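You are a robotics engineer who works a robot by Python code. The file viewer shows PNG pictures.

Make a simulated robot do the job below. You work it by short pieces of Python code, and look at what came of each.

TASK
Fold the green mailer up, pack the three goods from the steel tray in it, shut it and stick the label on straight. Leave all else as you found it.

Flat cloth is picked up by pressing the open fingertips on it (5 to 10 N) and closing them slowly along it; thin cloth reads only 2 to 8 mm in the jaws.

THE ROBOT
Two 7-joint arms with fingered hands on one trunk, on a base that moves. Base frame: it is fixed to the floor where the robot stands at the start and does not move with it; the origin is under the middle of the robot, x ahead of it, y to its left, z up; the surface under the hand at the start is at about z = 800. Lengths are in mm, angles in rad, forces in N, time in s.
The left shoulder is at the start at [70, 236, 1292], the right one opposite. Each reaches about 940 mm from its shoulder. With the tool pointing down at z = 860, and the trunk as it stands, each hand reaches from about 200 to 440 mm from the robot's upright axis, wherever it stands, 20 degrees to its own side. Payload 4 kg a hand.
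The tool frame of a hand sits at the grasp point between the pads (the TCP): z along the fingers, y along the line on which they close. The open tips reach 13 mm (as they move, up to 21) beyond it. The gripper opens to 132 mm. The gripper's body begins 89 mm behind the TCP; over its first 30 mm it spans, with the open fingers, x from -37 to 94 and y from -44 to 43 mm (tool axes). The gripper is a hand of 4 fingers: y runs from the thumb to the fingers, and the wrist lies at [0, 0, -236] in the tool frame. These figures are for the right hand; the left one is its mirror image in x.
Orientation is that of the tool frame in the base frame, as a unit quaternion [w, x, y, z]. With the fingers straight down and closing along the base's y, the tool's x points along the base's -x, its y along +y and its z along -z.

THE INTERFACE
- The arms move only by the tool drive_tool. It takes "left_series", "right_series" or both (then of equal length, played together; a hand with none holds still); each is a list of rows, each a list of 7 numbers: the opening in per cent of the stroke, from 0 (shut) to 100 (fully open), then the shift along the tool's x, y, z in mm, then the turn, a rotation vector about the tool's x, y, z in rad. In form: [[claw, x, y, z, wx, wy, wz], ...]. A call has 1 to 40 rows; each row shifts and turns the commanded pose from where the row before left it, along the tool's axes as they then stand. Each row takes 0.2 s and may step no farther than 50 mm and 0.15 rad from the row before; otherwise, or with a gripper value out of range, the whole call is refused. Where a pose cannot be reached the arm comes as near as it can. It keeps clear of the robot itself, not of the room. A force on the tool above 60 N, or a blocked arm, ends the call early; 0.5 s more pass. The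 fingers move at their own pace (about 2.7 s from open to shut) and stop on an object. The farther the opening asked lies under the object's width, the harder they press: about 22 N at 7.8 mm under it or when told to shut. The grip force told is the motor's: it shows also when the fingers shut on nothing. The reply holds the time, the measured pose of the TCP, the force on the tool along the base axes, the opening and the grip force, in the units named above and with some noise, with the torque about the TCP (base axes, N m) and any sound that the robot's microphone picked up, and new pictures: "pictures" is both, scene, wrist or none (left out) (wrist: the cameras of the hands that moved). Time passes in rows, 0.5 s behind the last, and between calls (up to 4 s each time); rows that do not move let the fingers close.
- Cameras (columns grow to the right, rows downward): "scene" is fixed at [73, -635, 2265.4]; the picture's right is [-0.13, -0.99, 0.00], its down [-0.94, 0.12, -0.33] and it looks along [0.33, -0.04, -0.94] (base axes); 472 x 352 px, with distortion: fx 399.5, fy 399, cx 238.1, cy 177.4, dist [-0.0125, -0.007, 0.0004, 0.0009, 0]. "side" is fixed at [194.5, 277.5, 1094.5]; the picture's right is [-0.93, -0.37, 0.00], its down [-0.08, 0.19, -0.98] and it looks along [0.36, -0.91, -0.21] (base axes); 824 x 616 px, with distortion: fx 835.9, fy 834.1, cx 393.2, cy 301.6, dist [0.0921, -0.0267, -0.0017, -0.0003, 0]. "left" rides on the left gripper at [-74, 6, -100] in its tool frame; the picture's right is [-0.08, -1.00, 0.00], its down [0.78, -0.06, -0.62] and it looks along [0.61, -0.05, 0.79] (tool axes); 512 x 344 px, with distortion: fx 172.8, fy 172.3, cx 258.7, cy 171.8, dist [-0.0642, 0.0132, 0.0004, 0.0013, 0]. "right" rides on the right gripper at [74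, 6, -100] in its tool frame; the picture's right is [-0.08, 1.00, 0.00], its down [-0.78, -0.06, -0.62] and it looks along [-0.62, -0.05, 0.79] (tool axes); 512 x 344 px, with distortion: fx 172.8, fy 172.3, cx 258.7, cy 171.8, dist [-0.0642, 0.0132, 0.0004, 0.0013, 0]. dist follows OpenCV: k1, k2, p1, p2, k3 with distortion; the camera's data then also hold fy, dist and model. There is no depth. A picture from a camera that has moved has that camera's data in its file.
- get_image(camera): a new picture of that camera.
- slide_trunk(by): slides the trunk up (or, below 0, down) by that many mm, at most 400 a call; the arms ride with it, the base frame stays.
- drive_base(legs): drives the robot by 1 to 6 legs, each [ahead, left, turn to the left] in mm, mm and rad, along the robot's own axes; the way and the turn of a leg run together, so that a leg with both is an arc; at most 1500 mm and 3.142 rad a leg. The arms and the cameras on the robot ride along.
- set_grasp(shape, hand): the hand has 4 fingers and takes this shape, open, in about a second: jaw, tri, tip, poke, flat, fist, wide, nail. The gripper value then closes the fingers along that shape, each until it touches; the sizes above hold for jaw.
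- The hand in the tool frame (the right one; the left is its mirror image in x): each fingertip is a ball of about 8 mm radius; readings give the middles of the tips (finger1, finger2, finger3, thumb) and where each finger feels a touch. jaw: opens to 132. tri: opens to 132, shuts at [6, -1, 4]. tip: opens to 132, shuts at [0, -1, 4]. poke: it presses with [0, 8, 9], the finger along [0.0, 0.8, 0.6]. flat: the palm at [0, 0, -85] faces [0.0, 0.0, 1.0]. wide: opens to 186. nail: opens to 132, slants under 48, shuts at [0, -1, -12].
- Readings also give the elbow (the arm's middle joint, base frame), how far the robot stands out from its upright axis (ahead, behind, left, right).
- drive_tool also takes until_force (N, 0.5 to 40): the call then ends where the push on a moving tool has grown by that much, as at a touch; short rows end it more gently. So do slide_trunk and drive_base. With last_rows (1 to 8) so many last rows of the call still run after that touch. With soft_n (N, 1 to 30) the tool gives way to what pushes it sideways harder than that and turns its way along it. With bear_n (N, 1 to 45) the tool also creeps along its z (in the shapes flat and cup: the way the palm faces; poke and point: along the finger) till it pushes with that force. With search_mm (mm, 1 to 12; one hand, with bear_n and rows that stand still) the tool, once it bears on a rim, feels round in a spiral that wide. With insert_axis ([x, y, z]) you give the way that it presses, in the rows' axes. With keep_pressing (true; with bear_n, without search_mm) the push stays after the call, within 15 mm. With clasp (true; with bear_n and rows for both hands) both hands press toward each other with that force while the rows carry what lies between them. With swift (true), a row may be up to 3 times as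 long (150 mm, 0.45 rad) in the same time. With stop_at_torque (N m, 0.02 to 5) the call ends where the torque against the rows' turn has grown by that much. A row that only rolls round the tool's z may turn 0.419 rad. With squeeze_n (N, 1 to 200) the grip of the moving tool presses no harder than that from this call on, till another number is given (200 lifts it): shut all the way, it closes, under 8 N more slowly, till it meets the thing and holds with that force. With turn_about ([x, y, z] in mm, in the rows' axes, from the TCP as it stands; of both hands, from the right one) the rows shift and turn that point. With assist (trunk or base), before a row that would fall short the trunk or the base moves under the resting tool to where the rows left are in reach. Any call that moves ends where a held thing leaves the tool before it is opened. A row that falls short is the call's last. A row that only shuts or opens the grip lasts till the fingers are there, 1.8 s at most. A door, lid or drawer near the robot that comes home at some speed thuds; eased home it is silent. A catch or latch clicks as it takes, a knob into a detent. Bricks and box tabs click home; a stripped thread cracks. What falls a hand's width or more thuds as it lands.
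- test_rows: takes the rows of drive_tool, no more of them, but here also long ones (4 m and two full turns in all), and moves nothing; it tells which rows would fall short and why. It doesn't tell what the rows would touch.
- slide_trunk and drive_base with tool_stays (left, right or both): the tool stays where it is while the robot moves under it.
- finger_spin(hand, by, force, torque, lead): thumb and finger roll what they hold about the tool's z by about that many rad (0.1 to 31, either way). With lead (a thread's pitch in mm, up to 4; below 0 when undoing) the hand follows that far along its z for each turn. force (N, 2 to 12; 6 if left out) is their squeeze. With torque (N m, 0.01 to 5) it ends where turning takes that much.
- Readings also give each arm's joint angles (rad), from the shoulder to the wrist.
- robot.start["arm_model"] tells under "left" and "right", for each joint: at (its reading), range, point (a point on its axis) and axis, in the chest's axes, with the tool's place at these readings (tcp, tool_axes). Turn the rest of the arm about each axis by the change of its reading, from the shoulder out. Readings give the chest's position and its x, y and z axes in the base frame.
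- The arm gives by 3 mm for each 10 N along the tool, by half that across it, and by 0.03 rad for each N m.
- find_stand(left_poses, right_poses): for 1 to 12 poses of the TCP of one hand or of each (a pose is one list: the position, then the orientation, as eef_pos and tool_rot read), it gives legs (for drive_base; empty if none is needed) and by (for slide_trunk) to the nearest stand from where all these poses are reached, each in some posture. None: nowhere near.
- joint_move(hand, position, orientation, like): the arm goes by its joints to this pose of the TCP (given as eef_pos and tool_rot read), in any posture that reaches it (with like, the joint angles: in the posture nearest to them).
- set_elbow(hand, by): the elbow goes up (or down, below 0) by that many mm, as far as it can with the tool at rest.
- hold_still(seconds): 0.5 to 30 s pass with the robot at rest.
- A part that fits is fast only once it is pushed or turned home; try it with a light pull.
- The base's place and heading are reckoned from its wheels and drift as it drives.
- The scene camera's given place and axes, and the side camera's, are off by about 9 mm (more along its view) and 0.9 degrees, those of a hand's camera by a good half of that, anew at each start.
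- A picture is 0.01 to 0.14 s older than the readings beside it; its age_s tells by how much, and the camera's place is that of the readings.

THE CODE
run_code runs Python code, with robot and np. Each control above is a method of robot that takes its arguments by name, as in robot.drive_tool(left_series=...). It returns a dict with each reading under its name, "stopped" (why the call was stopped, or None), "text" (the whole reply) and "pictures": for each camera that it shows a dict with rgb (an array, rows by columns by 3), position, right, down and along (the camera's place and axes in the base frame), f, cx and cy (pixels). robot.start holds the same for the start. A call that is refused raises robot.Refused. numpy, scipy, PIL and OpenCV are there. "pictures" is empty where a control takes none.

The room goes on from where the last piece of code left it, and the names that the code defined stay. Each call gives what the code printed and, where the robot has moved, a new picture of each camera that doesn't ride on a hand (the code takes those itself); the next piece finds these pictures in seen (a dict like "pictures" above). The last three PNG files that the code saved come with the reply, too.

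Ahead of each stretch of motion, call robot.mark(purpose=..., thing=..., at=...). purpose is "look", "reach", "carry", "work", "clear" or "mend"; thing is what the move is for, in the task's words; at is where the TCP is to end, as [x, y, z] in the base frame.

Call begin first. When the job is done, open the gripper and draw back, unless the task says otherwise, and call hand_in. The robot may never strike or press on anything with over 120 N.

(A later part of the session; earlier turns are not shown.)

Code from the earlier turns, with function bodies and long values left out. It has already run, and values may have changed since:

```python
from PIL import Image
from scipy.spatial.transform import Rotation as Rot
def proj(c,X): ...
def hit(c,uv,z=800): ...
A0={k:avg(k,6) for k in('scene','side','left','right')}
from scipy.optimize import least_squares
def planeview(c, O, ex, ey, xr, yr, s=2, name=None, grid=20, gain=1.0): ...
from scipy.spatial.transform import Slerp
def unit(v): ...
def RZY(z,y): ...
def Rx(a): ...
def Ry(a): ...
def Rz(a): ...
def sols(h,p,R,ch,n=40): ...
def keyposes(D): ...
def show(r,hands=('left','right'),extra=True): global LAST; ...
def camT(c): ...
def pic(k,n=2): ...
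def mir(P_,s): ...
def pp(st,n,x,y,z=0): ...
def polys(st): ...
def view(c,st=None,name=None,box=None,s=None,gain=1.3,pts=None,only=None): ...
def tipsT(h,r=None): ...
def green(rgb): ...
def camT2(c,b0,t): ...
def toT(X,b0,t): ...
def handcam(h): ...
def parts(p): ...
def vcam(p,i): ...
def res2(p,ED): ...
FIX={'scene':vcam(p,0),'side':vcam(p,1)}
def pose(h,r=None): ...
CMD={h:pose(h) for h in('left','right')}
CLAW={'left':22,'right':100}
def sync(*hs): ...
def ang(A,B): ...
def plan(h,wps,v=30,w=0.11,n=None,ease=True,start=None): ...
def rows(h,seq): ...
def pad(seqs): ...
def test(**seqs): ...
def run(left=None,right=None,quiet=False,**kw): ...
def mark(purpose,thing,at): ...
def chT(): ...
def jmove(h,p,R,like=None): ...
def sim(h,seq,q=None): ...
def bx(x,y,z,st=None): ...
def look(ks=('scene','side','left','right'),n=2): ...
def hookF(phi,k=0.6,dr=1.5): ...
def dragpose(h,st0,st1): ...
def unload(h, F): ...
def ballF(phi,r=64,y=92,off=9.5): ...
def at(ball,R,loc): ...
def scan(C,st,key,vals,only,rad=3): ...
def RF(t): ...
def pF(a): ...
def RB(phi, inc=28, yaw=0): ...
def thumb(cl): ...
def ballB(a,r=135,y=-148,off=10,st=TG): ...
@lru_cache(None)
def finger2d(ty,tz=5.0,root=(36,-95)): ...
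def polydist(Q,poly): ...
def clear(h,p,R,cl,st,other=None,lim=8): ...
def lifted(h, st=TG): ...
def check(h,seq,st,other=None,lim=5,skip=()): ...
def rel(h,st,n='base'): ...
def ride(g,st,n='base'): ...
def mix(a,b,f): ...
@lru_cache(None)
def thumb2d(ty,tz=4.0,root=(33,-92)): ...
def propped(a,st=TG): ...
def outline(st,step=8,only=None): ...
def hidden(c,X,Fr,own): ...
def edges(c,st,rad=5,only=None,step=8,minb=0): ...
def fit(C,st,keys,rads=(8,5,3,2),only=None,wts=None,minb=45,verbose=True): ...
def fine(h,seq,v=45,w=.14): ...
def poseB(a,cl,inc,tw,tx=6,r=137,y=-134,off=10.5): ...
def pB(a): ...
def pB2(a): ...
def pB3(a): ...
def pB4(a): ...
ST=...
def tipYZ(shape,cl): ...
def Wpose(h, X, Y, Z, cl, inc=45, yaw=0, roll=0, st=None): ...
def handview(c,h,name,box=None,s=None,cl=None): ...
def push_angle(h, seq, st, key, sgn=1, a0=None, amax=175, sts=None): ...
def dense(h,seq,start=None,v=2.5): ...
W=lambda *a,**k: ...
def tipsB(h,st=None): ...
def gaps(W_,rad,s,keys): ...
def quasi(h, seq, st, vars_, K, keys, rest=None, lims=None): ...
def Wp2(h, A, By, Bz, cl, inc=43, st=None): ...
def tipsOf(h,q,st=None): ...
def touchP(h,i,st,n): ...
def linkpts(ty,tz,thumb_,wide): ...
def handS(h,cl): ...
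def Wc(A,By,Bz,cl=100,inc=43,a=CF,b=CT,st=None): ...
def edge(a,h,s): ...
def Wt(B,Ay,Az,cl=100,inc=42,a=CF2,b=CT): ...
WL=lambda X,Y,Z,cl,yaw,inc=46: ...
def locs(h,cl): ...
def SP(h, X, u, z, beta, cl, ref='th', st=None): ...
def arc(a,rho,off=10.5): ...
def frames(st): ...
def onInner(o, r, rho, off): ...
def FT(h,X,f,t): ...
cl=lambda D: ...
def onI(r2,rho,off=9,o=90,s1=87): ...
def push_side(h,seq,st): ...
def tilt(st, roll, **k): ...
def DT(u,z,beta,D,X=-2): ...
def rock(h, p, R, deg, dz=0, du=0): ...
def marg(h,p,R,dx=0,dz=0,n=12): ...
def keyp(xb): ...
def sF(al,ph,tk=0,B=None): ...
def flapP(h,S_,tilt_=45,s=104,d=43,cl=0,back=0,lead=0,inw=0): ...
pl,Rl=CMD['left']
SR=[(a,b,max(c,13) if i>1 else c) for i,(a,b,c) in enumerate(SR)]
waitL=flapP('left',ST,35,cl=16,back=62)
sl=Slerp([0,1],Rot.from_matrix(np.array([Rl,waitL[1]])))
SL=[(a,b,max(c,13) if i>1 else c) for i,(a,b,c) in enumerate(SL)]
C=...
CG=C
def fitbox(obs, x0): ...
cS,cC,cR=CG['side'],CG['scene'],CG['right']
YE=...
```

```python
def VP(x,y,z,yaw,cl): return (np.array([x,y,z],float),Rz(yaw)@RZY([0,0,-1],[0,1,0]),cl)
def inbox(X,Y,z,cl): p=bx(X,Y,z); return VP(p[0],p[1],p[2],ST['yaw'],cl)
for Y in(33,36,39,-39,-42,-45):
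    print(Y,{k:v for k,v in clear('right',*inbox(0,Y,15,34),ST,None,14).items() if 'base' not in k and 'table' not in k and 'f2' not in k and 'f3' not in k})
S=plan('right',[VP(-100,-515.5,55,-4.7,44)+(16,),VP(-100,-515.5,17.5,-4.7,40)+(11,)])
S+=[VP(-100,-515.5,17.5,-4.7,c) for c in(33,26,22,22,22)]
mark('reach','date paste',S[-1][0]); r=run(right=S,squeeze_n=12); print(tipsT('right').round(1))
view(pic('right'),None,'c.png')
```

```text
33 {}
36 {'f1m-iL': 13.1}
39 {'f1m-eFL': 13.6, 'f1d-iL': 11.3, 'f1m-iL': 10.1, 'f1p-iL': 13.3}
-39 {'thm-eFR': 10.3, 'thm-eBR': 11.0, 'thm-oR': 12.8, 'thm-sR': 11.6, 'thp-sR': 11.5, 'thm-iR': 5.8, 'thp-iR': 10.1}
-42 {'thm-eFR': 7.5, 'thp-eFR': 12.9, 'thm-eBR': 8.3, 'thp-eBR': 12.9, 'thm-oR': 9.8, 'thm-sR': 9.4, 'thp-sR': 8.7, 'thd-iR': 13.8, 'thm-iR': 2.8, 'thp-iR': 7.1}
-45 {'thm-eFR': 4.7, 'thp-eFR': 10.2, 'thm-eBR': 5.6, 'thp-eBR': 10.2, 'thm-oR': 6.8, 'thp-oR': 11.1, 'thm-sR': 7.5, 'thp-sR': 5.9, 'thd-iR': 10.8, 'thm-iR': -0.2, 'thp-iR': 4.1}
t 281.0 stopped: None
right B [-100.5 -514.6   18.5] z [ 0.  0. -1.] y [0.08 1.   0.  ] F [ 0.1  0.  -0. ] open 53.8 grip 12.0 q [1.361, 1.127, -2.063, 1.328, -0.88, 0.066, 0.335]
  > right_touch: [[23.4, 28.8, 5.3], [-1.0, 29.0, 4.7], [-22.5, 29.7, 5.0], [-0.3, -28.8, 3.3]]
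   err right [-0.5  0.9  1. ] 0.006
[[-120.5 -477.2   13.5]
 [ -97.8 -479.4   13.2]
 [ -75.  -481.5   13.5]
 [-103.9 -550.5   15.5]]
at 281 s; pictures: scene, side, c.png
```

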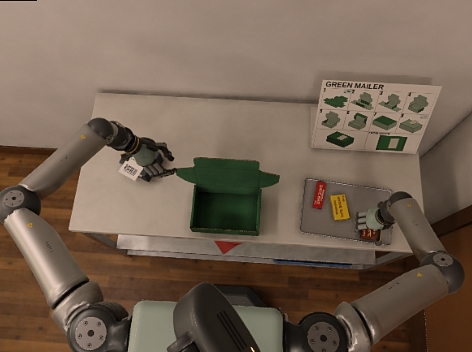

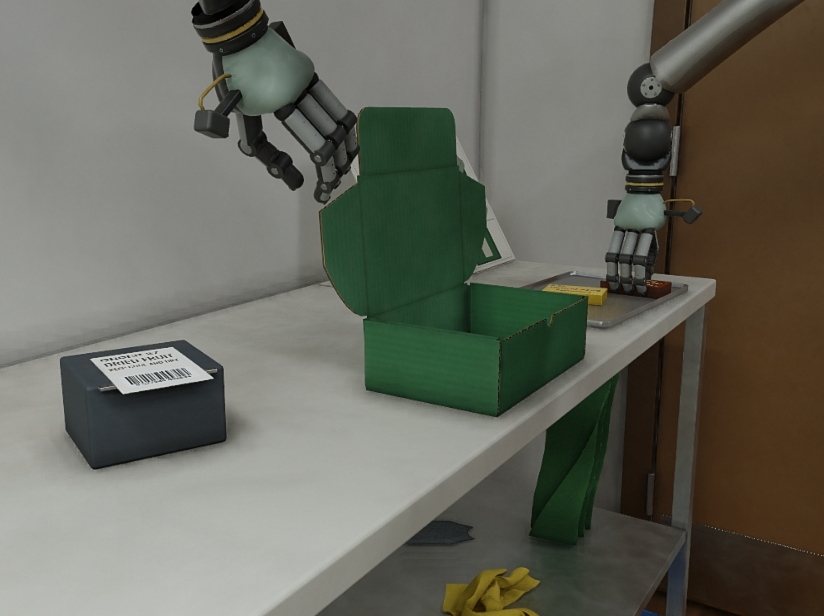

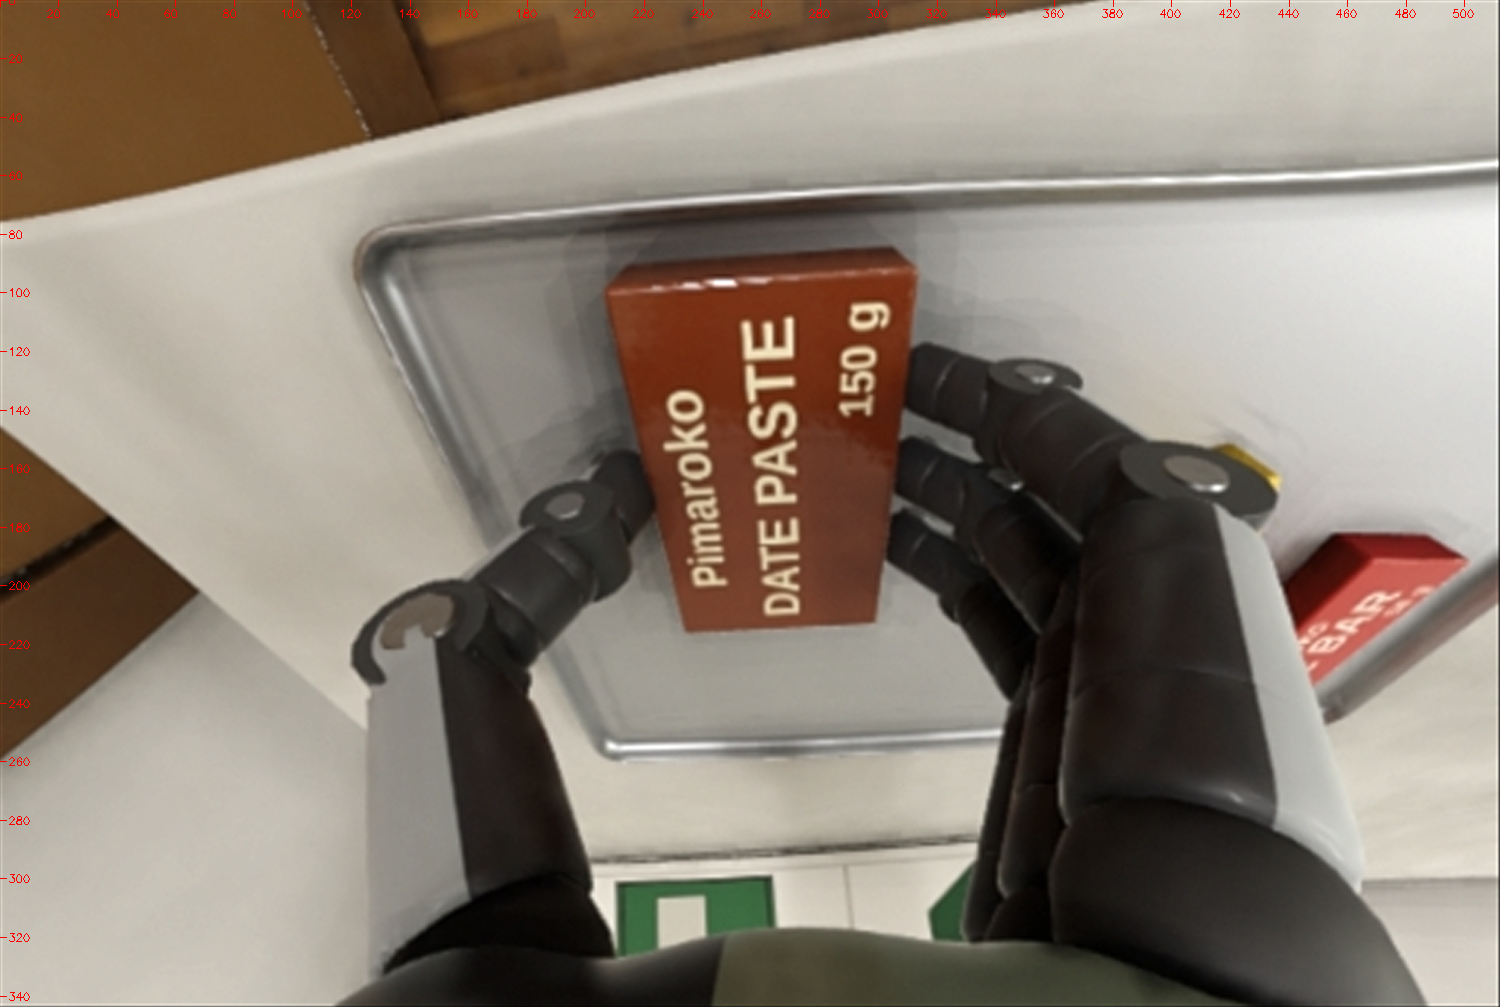

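```python
c0=CLAW['right']; p0=CMD['right'][0]
S=plan('right',[VP(p0[0],p0[1]+3,55,-4.7,c0)+(22,),VP(-92,-380,125,-3,c0)+(36,),VP(-80,-100,140,-1,c0)+(40,),inbox(3,36,122,c0)+(32,),inbox(3,42,70,c0)+(22,),inbox(3,42,28,c0)+(15,),inbox(3,42,17,c0)+(5,)])
check('right',dense('right',[(a,b,30) for a,b,c in S])[20:],ST,lim=20,other=(*CMD['left'],16),skip=('base','table'))
print(max(np.linalg.norm(r_[1:4]) for r_ in rows('right',S)))
if test(right=S):
    mark('carry','date paste',S[-1][0]); r=run(right=S); view(pic('right'),None,'c.png',gain=1.8)
```

```text
right clearances {'f1m-sL': (8.9, 280), 'f2m-sL': (8.9, 280), 'f3m-sL': (8.9, 280), 'f1m-iL': (8.9, 280), 'f2m-iL': (8.9, 280), 'f3m-iL': (8.9, 280), 'f1d-sL': (11.4, 265), 'f2d-sL': (11.4, 265), 'f3d-sL': (11.4, 265), 'f1d-iL': (11.4, 265), 'f2d-iL': (11.4, 265), 'f3d-iL': (11.4, 265), 'f1p-sL': (11.8, 284), 'f2p-sL': (11.8, 284)}
41.47988576445212
31 rows: every row is in reach
t 287.5 stopped: None
right B [-76.1  64.1  16.5] z [-0.  0. -1.] y [0.01 1.   0.  ] F [ 0.1  0.8 -0.2] open 53.7 grip 12.7 q [1.319, -0.051, -1.995, 1.182, -1.094, -0.087, 1.288]
  > right_touch: [[23.6, 28.9, 5.3], [-0.3, 28.9, 5.9], [-23.5, 28.6, 4.4], [-0.2, -29.2, 3.7]]
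   err right [-0.4  1.4 -0.5] 0.002
at 288 s; pictures: scene, side, c.png
```

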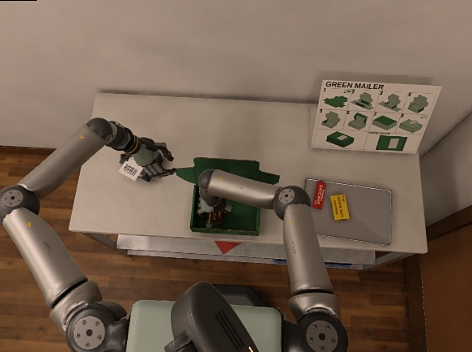

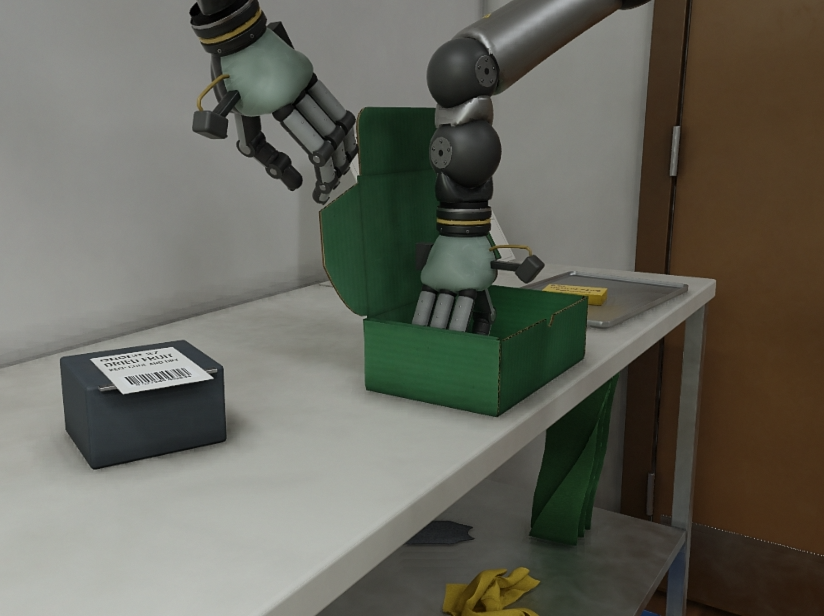

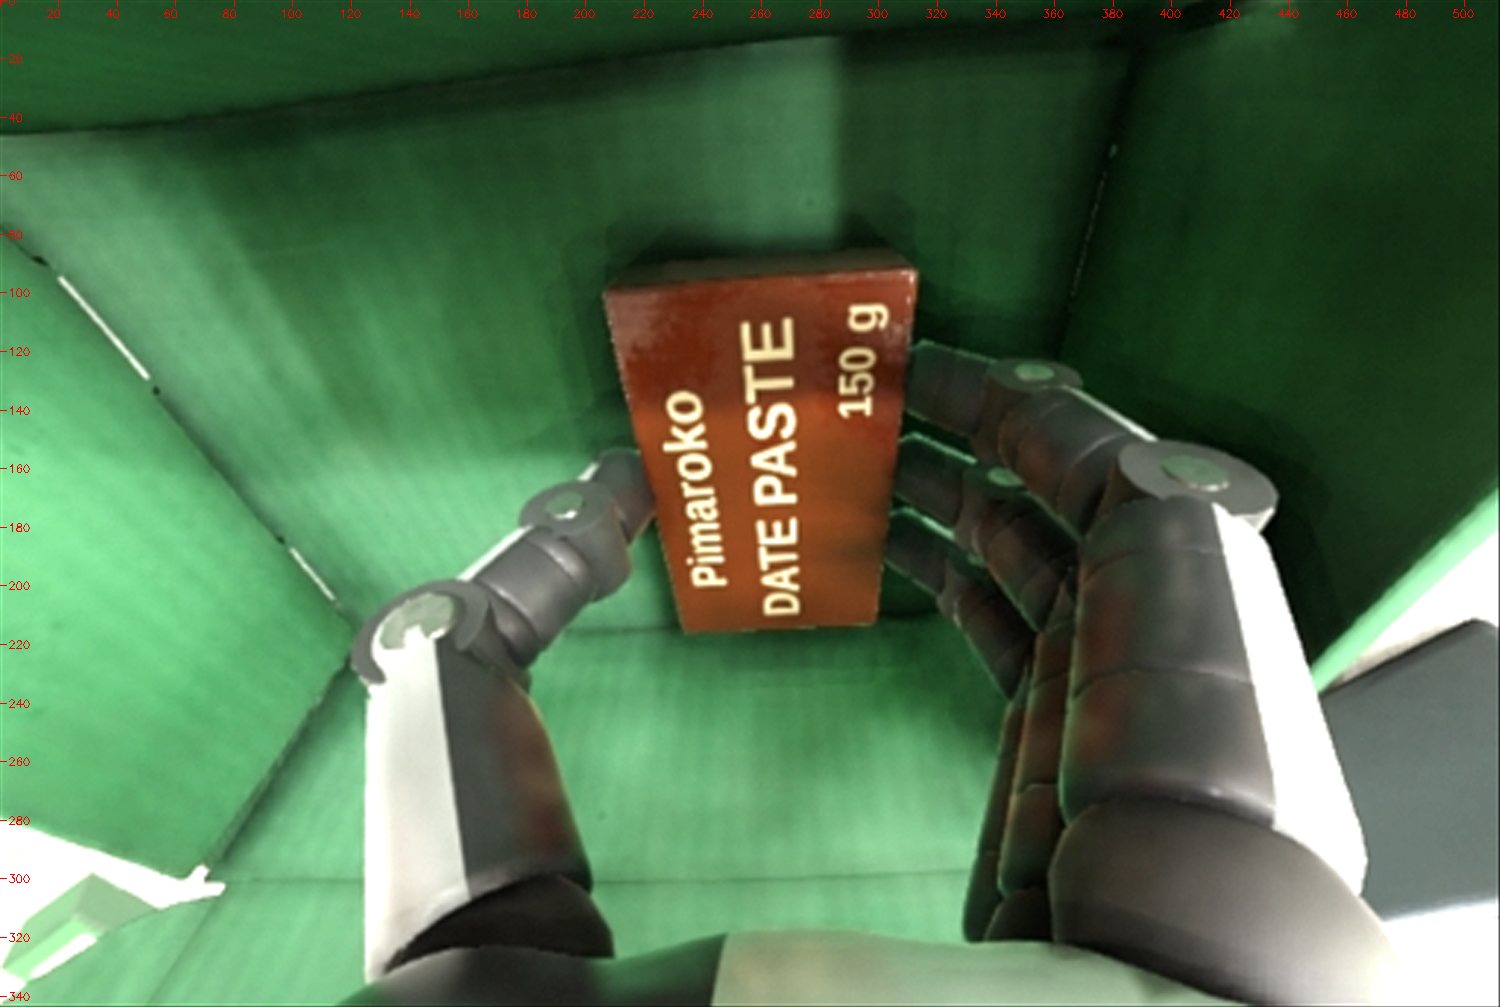

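```python
S0=[inbox(3,41.5,17,30),inbox(3,41.5,17,34),inbox(3,41,19,34)]
S1=plan('right',[inbox(3,39,50,34)+(18,),inbox(2,30,112,34)+(26,),VP(-70,-100,135,2,36)+(38,),VP(-42,-350,115,8,39)+(38,),VP(-34,-404,60,9.7,39)+(22,)],start=S0[-1][:2]); S1=[(a,b,max(c,34)) for a,b,c in S1]
S=S0+S1
check('right',dense('right',S),ST,lim=10,skip=('base','table'))
if test(right=S):
    mark('clear','date paste',S[7][0]); r=run(right=S[:8],quiet=True); print(r['stopped'])
    mark('reach','date sugar',VP(-34,-404,17,9.7,39)[0]); r=run(right=S[8:])
    c=pic('right'); P_=[np.r_[(Rz(YE[2])@np.array([a*YE[3]/2,b*YE[4]/2,0]))[:2]+YE[:2],YE[6]] for a in(-1,1) for b in(-1,1)]
    view(c,None,'c.png',gain=1.2,pts=np.array(P_))
```

```text
right clearances {'f1m-iL': (7.6, 5), 'f2m-iL': (7.6, 5), 'f3m-iL': (7.6, 5), 'f1m-sL': (8.6, 11), 'f2m-sL': (8.6, 11), 'f3m-sL': (8.6, 11), 'f1d-iL': (8.8, 5), 'f2d-iL': (8.8, 5), 'f3d-iL': (8.8, 5)}
25 rows: every row is in reach
None
t 295.6 stopped: None
right B [ -34.6 -402.9   58.8] z [-0.01  0.   -1.  ] y [-0.17  0.99  0.  ] F [-0.1 -0.1 -0.4] open 70.9 grip 0.1 q [1.492, 0.911, -2.101, 1.388, -0.979, 0.054, 0.349]
   err right [-0.6  1.1 -1.2] 0.006
at 296 s; pictures: scene, side, c.png
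```

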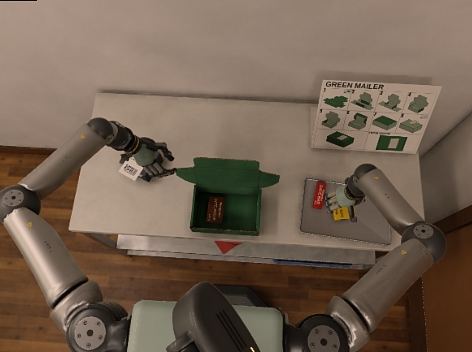

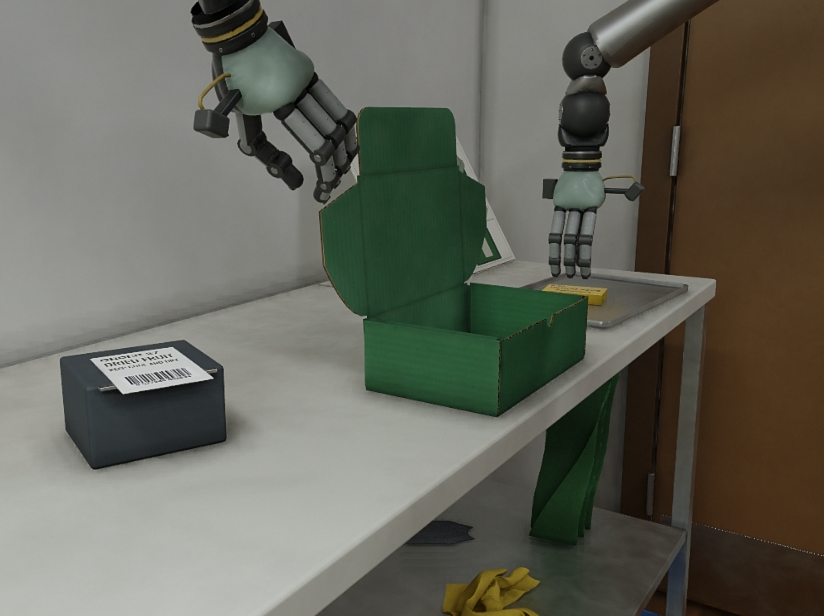

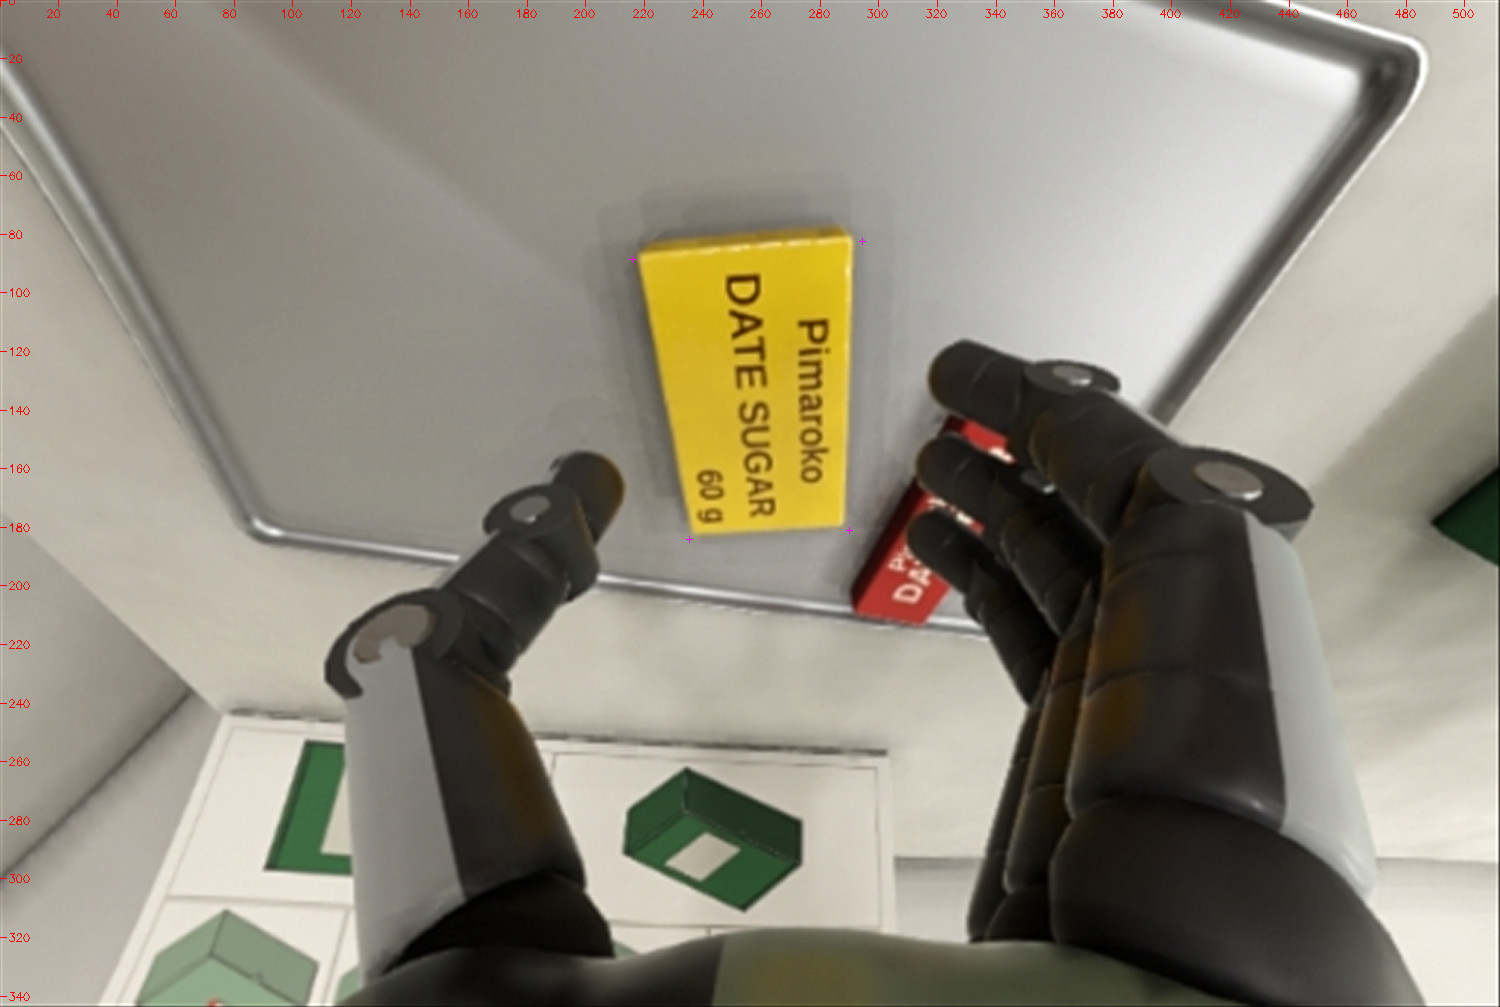

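```python
print(hit(c,[(218.5,87),(291,81),(287.5,179.5),(236.5,182.5)],17.5).round(1))
S=plan('right',[VP(-35,-404.5,17,9.7,36)+(11,)])
S+=[VP(-35,-404.5,17,9.7,c_) for c_ in(30,24,21,21)]
mark('reach','date sugar',S[-1][0]); r=run(right=S)
if r['right_grip_force']>6 and 45<r['right_opening']<60:
    c0=CLAW['right']; p0=CMD['right'][0]
    S=plan('right',[VP(p0[0],p0[1]+2,55,9.7,c0)+(22,),VP(-48,-300,122,7,c0)+(34,),VP(-70,-110,138,1,c0)+(38,),inbox(3,-38,120,c0)+(30,),inbox(3,-37,70,c0)+(22,),inbox(3,-37,28,c0)+(15,),inbox(3,-37,16,c0)+(5,)])
    check('right',dense('right',[(a,b,29) for a,b,c in S])[20:],ST,lim=12,skip=('base','table'))
    if test(right=S):
        mark('carry','date sugar',S[-1][0]); r=run(right=S); view(pic('right'),None,'c.png',gain=1.8)
```

```text
[[ -76.5 -438.8   17.5]
 [ -85.6 -385.9   17.5]
 [   7.2 -370.4   17.5]
 [  16.4 -423.4   17.5]]
t 298.3 stopped: None
right B [ -35.5 -403.9   17. ] z [-0.  0. -1.] y [-0.17  0.99  0.  ] F [-0.2  0.1 -0.2] open 49.9 grip 12.0 q [1.398, 0.864, -2.101, 1.297, -0.901, 0.058, 0.326]
  > right_touch: [[22.5, 27.6, 5.4], [0.2, 27.4, 4.6], [-23.4, 26.4, 5.9], [0.7, -27.5, 2.6]]
   err right [-0.5  0.6  0. ] 0.003
right clearances {'thm-sR': (9.7, 207), 'thm-iR': (9.7, 207)}
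26 rows: every row is in reach
t 304.4 stopped: None
right B [-75.7 -17.6  17. ] z [-0. -0. -1.] y [ 0.01  1.   -0.  ] F [ 0.4 -0.2 -0.2] open 49.8 grip 11.9 q [1.337, 0.18, -1.97, 1.396, -1.098, -0.155, 1.244]
  > right_touch: [[22.6, 26.8, 5.4], [0.4, 26.8, 4.2], [-22.5, 27.2, 5.0], [-0.2, -28.0, 3.2]]
   err right [ 0.6 -1.3  1. ] 0.003
at 304 s; pictures: scene, side, c.png
```

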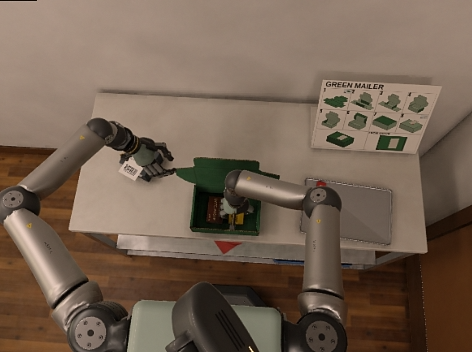

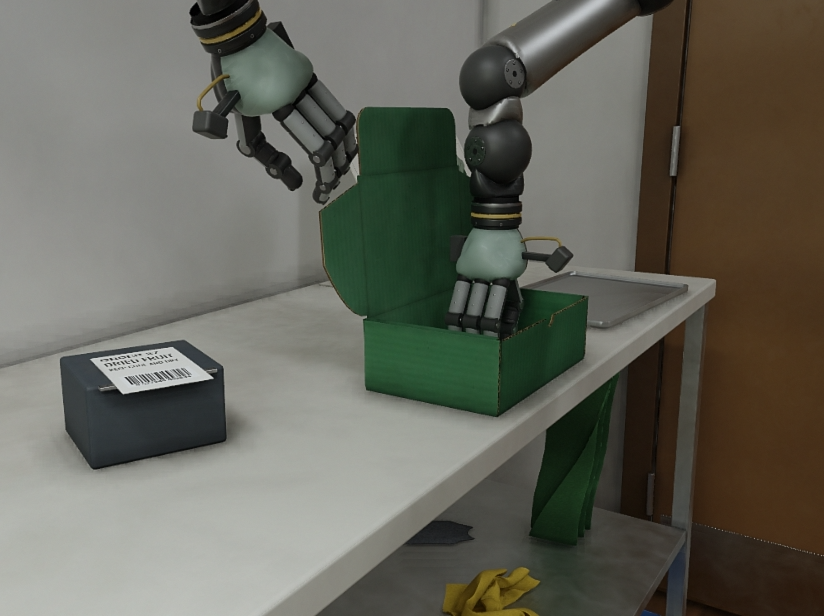

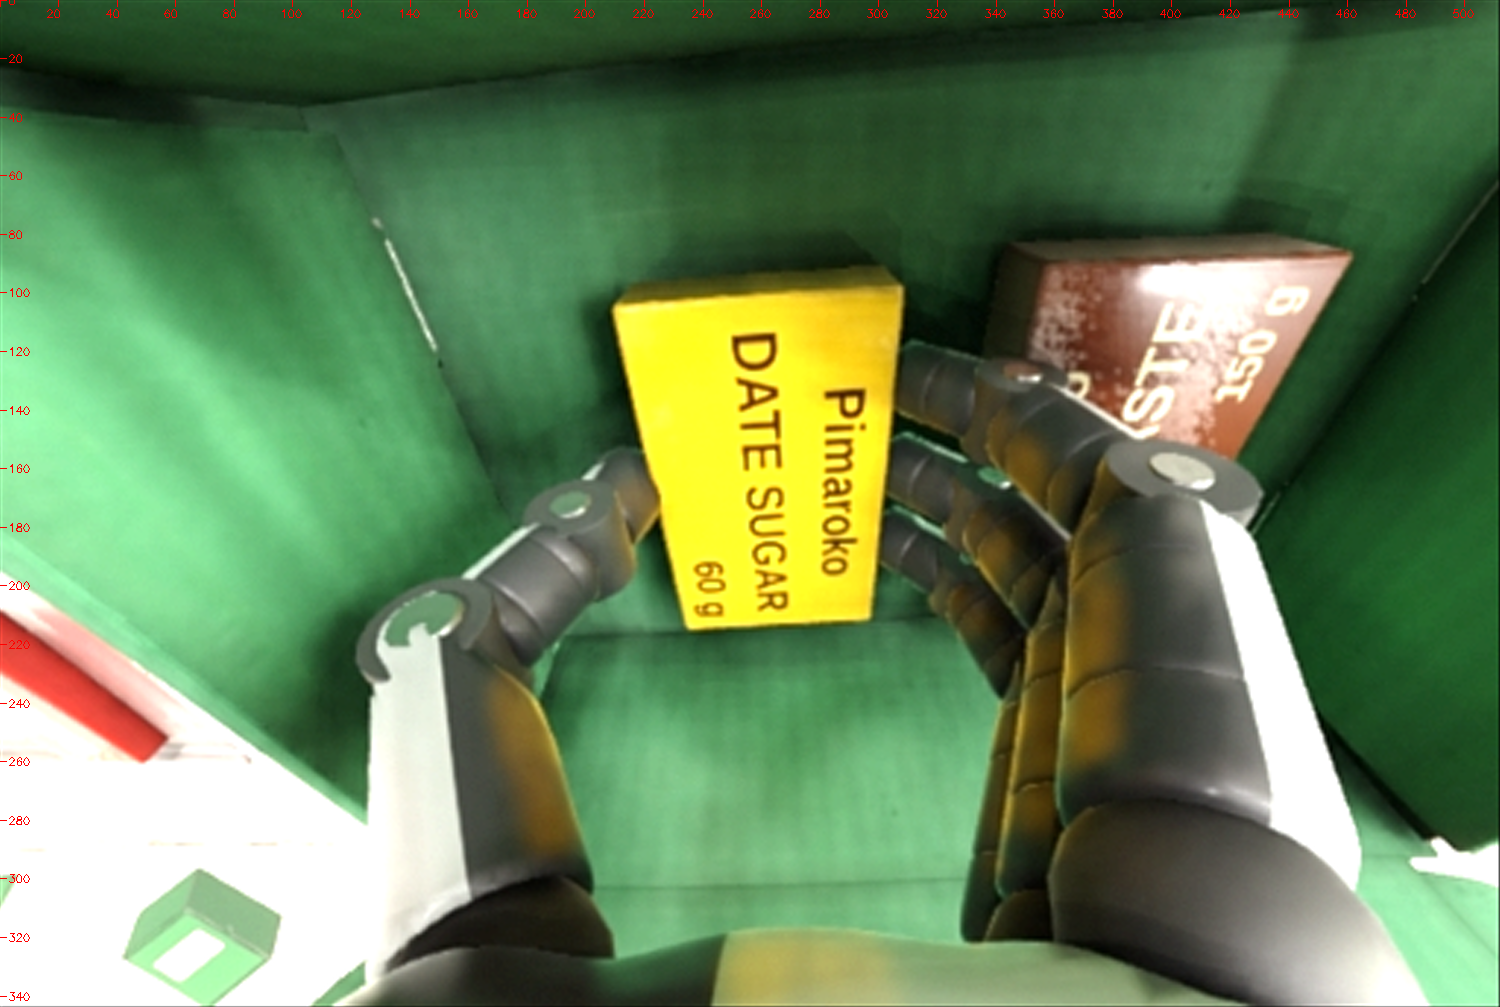

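```python
S0=[inbox(3,-36.5,15,c0),inbox(3,-36.5,15,28),inbox(3,-36.5,15,32),inbox(3,-36.5,18,32)]
S1=plan('right',[inbox(3,-36,50,32)+(18,),inbox(2,-40,112,32)+(26,),VP(-55,-140,132,-3,31)+(36,),VP(0,-295,105,-8,29)+(34,),VP(9.6,-328,55,-9.5,28)+(20,)],start=S0[-1][:2]); S1=[(a,b,max(c_,28) if i>6 else 32) for i,(a,b,c_) in enumerate(S1)]
S=S0+S1
check('right',dense('right',S),ST,lim=12,skip=('base','table'))
if test(right=S):
    mark('clear','date sugar',S[8][0]); r=run(right=S[:9],quiet=True); print(r['stopped'])
    mark('reach','date bar',VP(9.6,-328,15,9.7,39)[0]); r=run(right=S[9:])
    c=pic('right'); view(c,None,'c.png',gain=1.2)
```

```text
right clearances {'f3m-dR': (1.3, 131), 'f3d-dR': (2.3, 130), 'f3p-dR': (3.7, 132), 'thm-iR': (9.0, 6), 'thm-sR': (9.4, 13)}
23 rows: every row is in reach
None
t 311.3 stopped: None
right B [   9.8 -327.6   54.8] z [-0.  0. -1.] y [0.16 0.99 0.  ] F [-0.1 -0.1  0.6] open 52.3 grip 0.2 q [1.454, 0.726, -2.011, 1.285, -1.045, 0.054, 0.768]
   err right [ 0.2  0.4 -0.2] 0.003
at 311 s; pictures: scene, side, c.png
```

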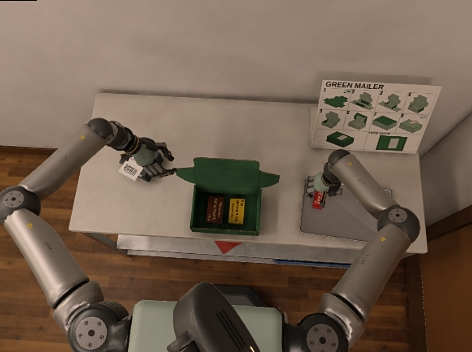

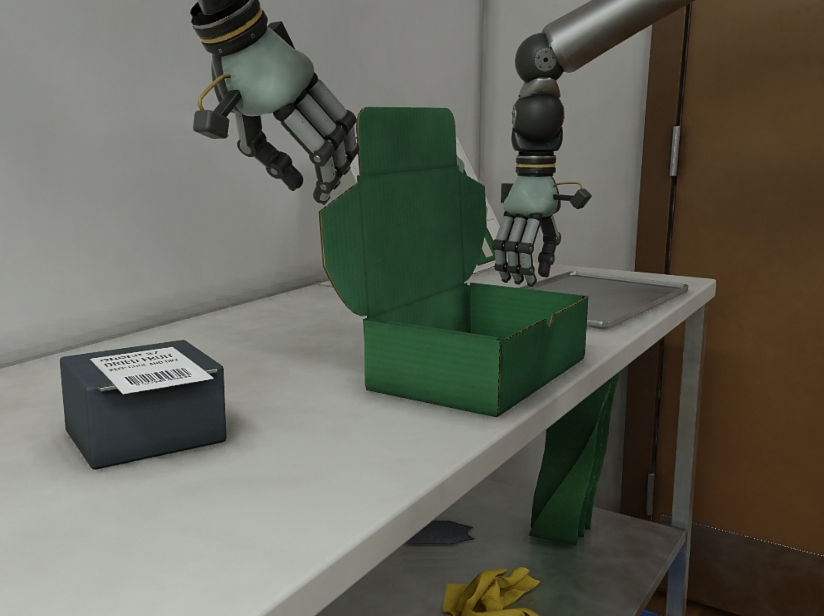

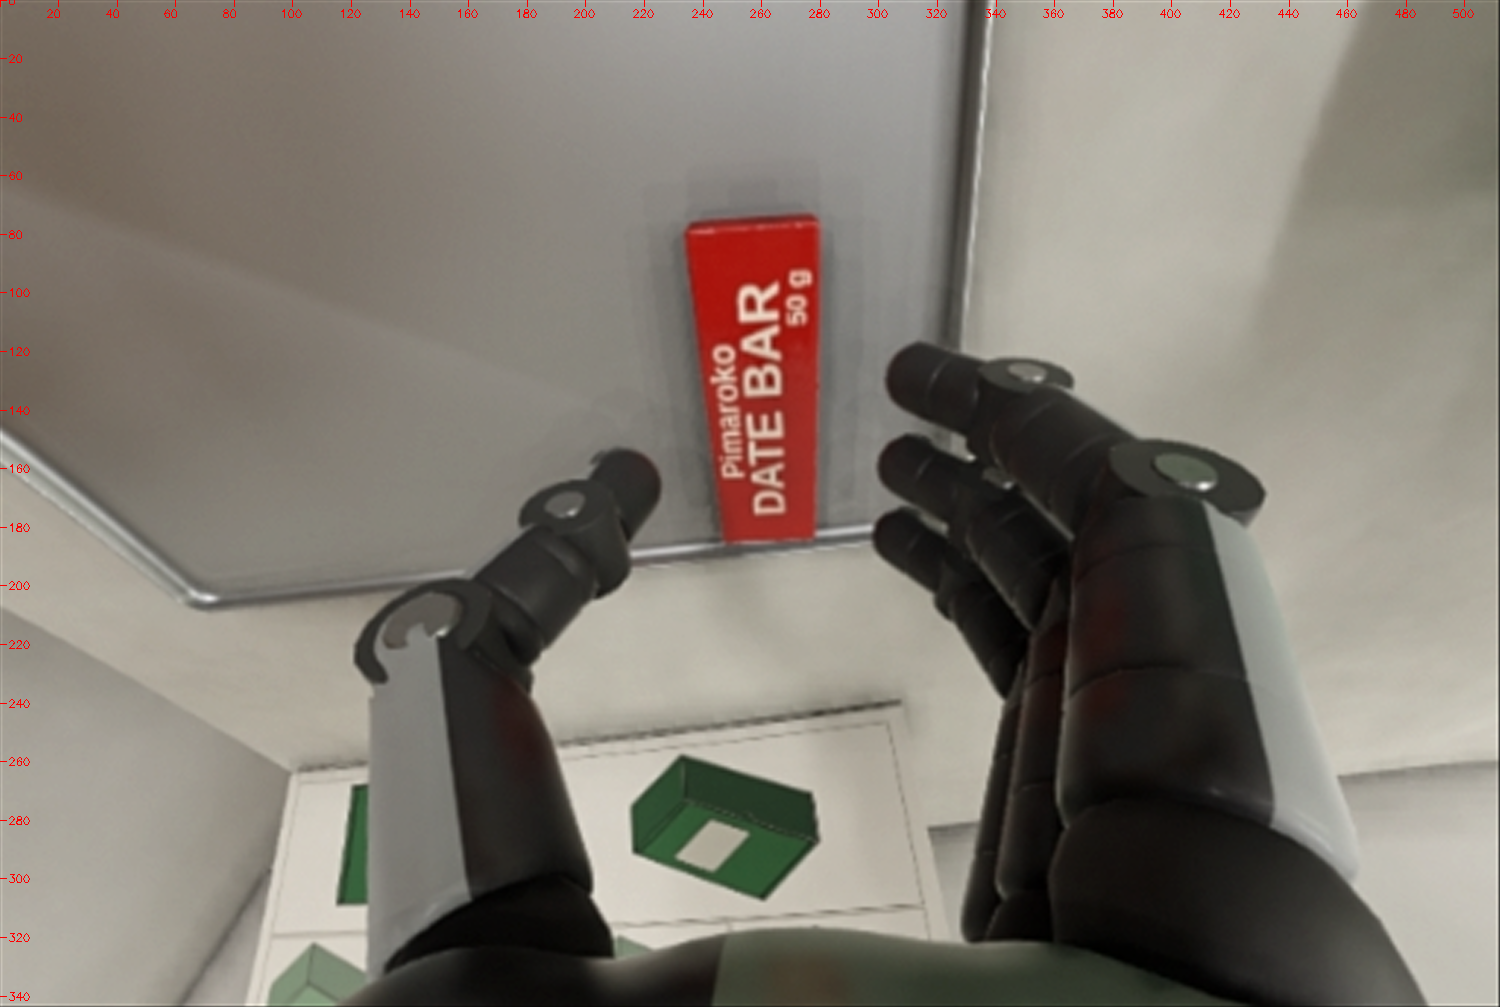

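```python
Pq=hit(c,[(234.5,79),(280,76),(278,184),(247.5,185.5)],14.5); print(Pq.round(1),Pq.mean(0)); m=Pq.mean(0)
S=plan('right',[VP(m[0],m[1]+.5,16,-9.5,25)+(11,)])
S+=[VP(m[0],m[1]+.5,16,-9.5,c_) for c_ in(19,13,10,10)]
mark('reach','date bar',S[-1][0]); r=run(right=S)
if r['right_grip_force']>6 and 25<r['right_opening']<40:
    c0=CLAW['right']; p0=CMD['right'][0]
    S=plan('right',[VP(p0[0]-2,p0[1]+2,50,-9.5,c0)+(20,),VP(-50,-255,118,-7,c0)+(34,),VP(-78,-110,136,-2,c0)+(36,),inbox(3,-38,118,c0)+(30,),inbox(3,-37,75,c0)+(22,),inbox(3,-37,43,c0)+(15,),inbox(3,-37,31.5,c0)+(5,)])
    o=check('right',dense('right',[(a,b,18) for a,b,c_ in S])[20:],ST,lim=25,skip=('base','table','tray'))
    if test(right=S) and min([v[0] for v in o.values()]+[99])>8:
        mark('carry','date bar',S[-1][0]); r=run(right=S); view(pic('right'),None,'c.png',gain=1.6)
```

```text
[[ -41.8 -334.8   14.5]
 [ -36.  -302.4   14.5]
 [  66.1 -321.3   14.5]
 [  60.5 -353.7   14.5]] [  12.19 -328.05   14.5 ]
t 314.1 stopped: None
right B [  12.9 -326.    18.4] z [-0.  0. -1.] y [0.16 0.99 0.  ] F [-0.   0.1  0.1] open 31.6 grip 11.8 q [1.377, 0.674, -2.014, 1.18, -0.986, 0.061, 0.735]
  > right_touch: [[22.3, 17.0, 5.3], [-0.3, 17.2, 4.7], [-22.9, 17.5, 4.9], [0.3, -17.1, 2.9]]
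   err right [0.7 1.6 2.4] 0.003
right clearances {'thm-sR': (15.1, 184), 'thm-iR': (15.1, 184), 'thp-sR': (18.8, 186), 'thp-iR': (18.8, 186), 'thm-eBR': (21.0, 186), 'thm-oR': (22.1, 184), 'thm-eFR': (22.7, 186)}
23 rows: every row is in reach
t 318.9 stopped: None
right B [-75.4 -16.1  34.4] z [ 0.  0. -1.] y [0.01 1.   0.  ] F [-0.1 -1.4  2.5] open 31.4 grip 12.2 q [1.354, 0.197, -1.939, 1.436, -1.129, -0.162, 1.265]
  > right_touch: [[22.9, 17.2, 4.9], [0.3, 17.3, 4.8], [-23.2, 17.0, 4.8], [-0.2, -17.3, 3.2]]
   err right [0.9 0.2 2.9] 0.008
at 319 s; pictures: scene, side, c.png
```

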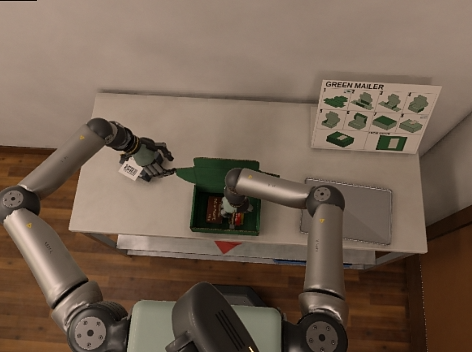

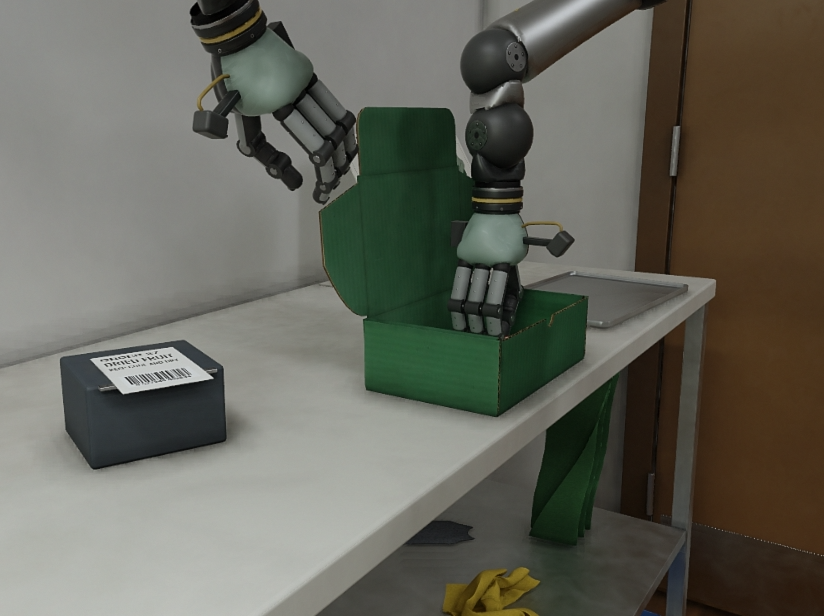

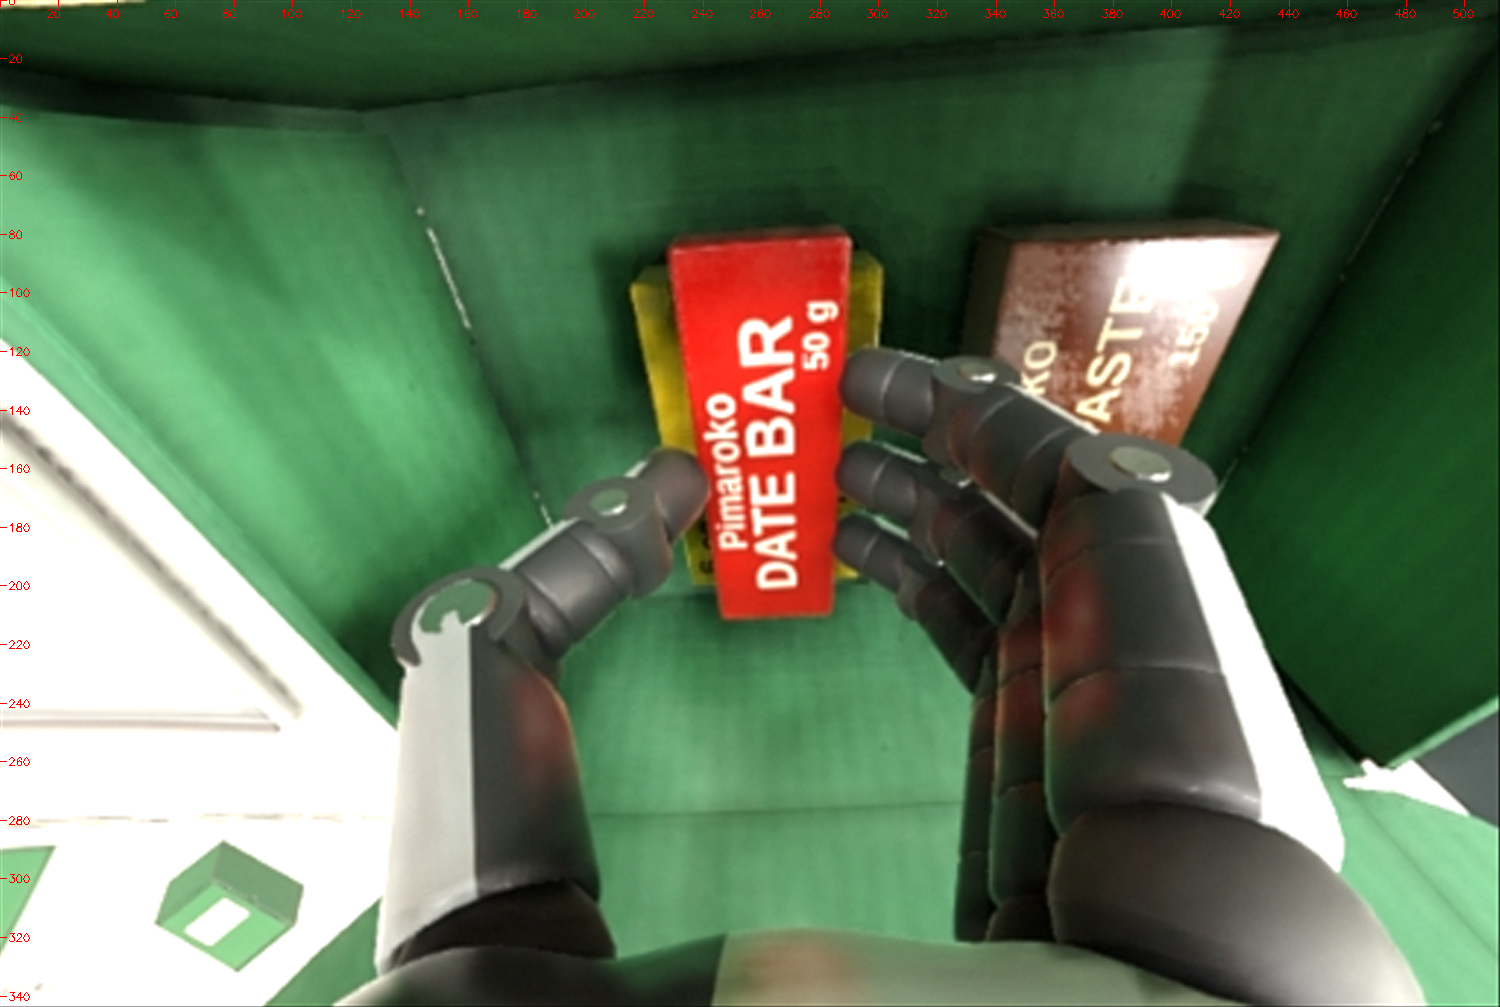

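```python
S0=[inbox(3,-37,32,17),inbox(3,-37,32.5,22),inbox(3,-37,36,23)]
S1=plan('right',[inbox(3,-37,65,23)+(18,),inbox(0,-42,112,22)+(26,),VP(-82,-140,122,-2,20)+(34,),VP(-80,-240,100,-4,18)+(30,),VP(-80,-260,55,-4.5,17)+(20,)],start=S0[-1][:2]); S1=[(a,b,23 if i<5 else max(17,23-(i-4))) for i,(a,b,c_) in enumerate(S1)]
S=S0+S1
o=check('right',dense('right',S),ST,lim=20,skip=('base','table'))
if test(right=S) and min([v[0] for v in o.values()]+[99])>6:
    mark('clear','date bar',S[7][0]); r=run(right=S[:8],quiet=True); print(r['stopped'])
    mark('mend','steel tray, shifted earlier',VP(-80,-260,14,0,0)[0]); r=run(right=S[8:])
    C=look(('scene','right','side'),3); view(C['right'],None,'c.png',gain=1.1)
    c0_=FIX['scene']|{'rgb':A0['scene']['rgb']}
    a=planeview(c0_,[0,0,8],[1,0,0],[0,1,0],(-200,120),(-700,-230),2,gain=1.3); b=planeview(C['scene'],[0,0,8],[1,0,0],[0,1,0],(-200,120),(-700,-230),2,gain=1.3)
    Image.fromarray(np.r_[a,b]).save('a.png')
    planeview(C['right'],[0,0,8],[1,0,0],[0,1,0],(-200,120),(-700,-200),2.5,'b.png')
```

```text
right clearances {'thm-sR': (12.7, 8), 'thm-iR': (12.7, 8), 'thtip-tray': (16.0, 155), 'thp-sR': (17.5, 6), 'thp-iR': (17.5, 6), 'thm-eBR': (19.7, 6), 'thm-oR': (19.7, 8)}
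19 rows: every row is in reach
None
t 324.2 stopped: None
right B [ -80.2 -260.    56. ] z [-0. -0. -1.] y [ 0.08  1.   -0.  ] F [ 0.3 -0.6  1. ] open 32.4 grip 0.1 q [1.424, 0.805, -1.979, 1.698, -1.072, -0.168, 0.962]
   err right [-0.2 -0.   1. ] 0.005
at 324 s; pictures: scene, side, c.png, a.png, b.png
```

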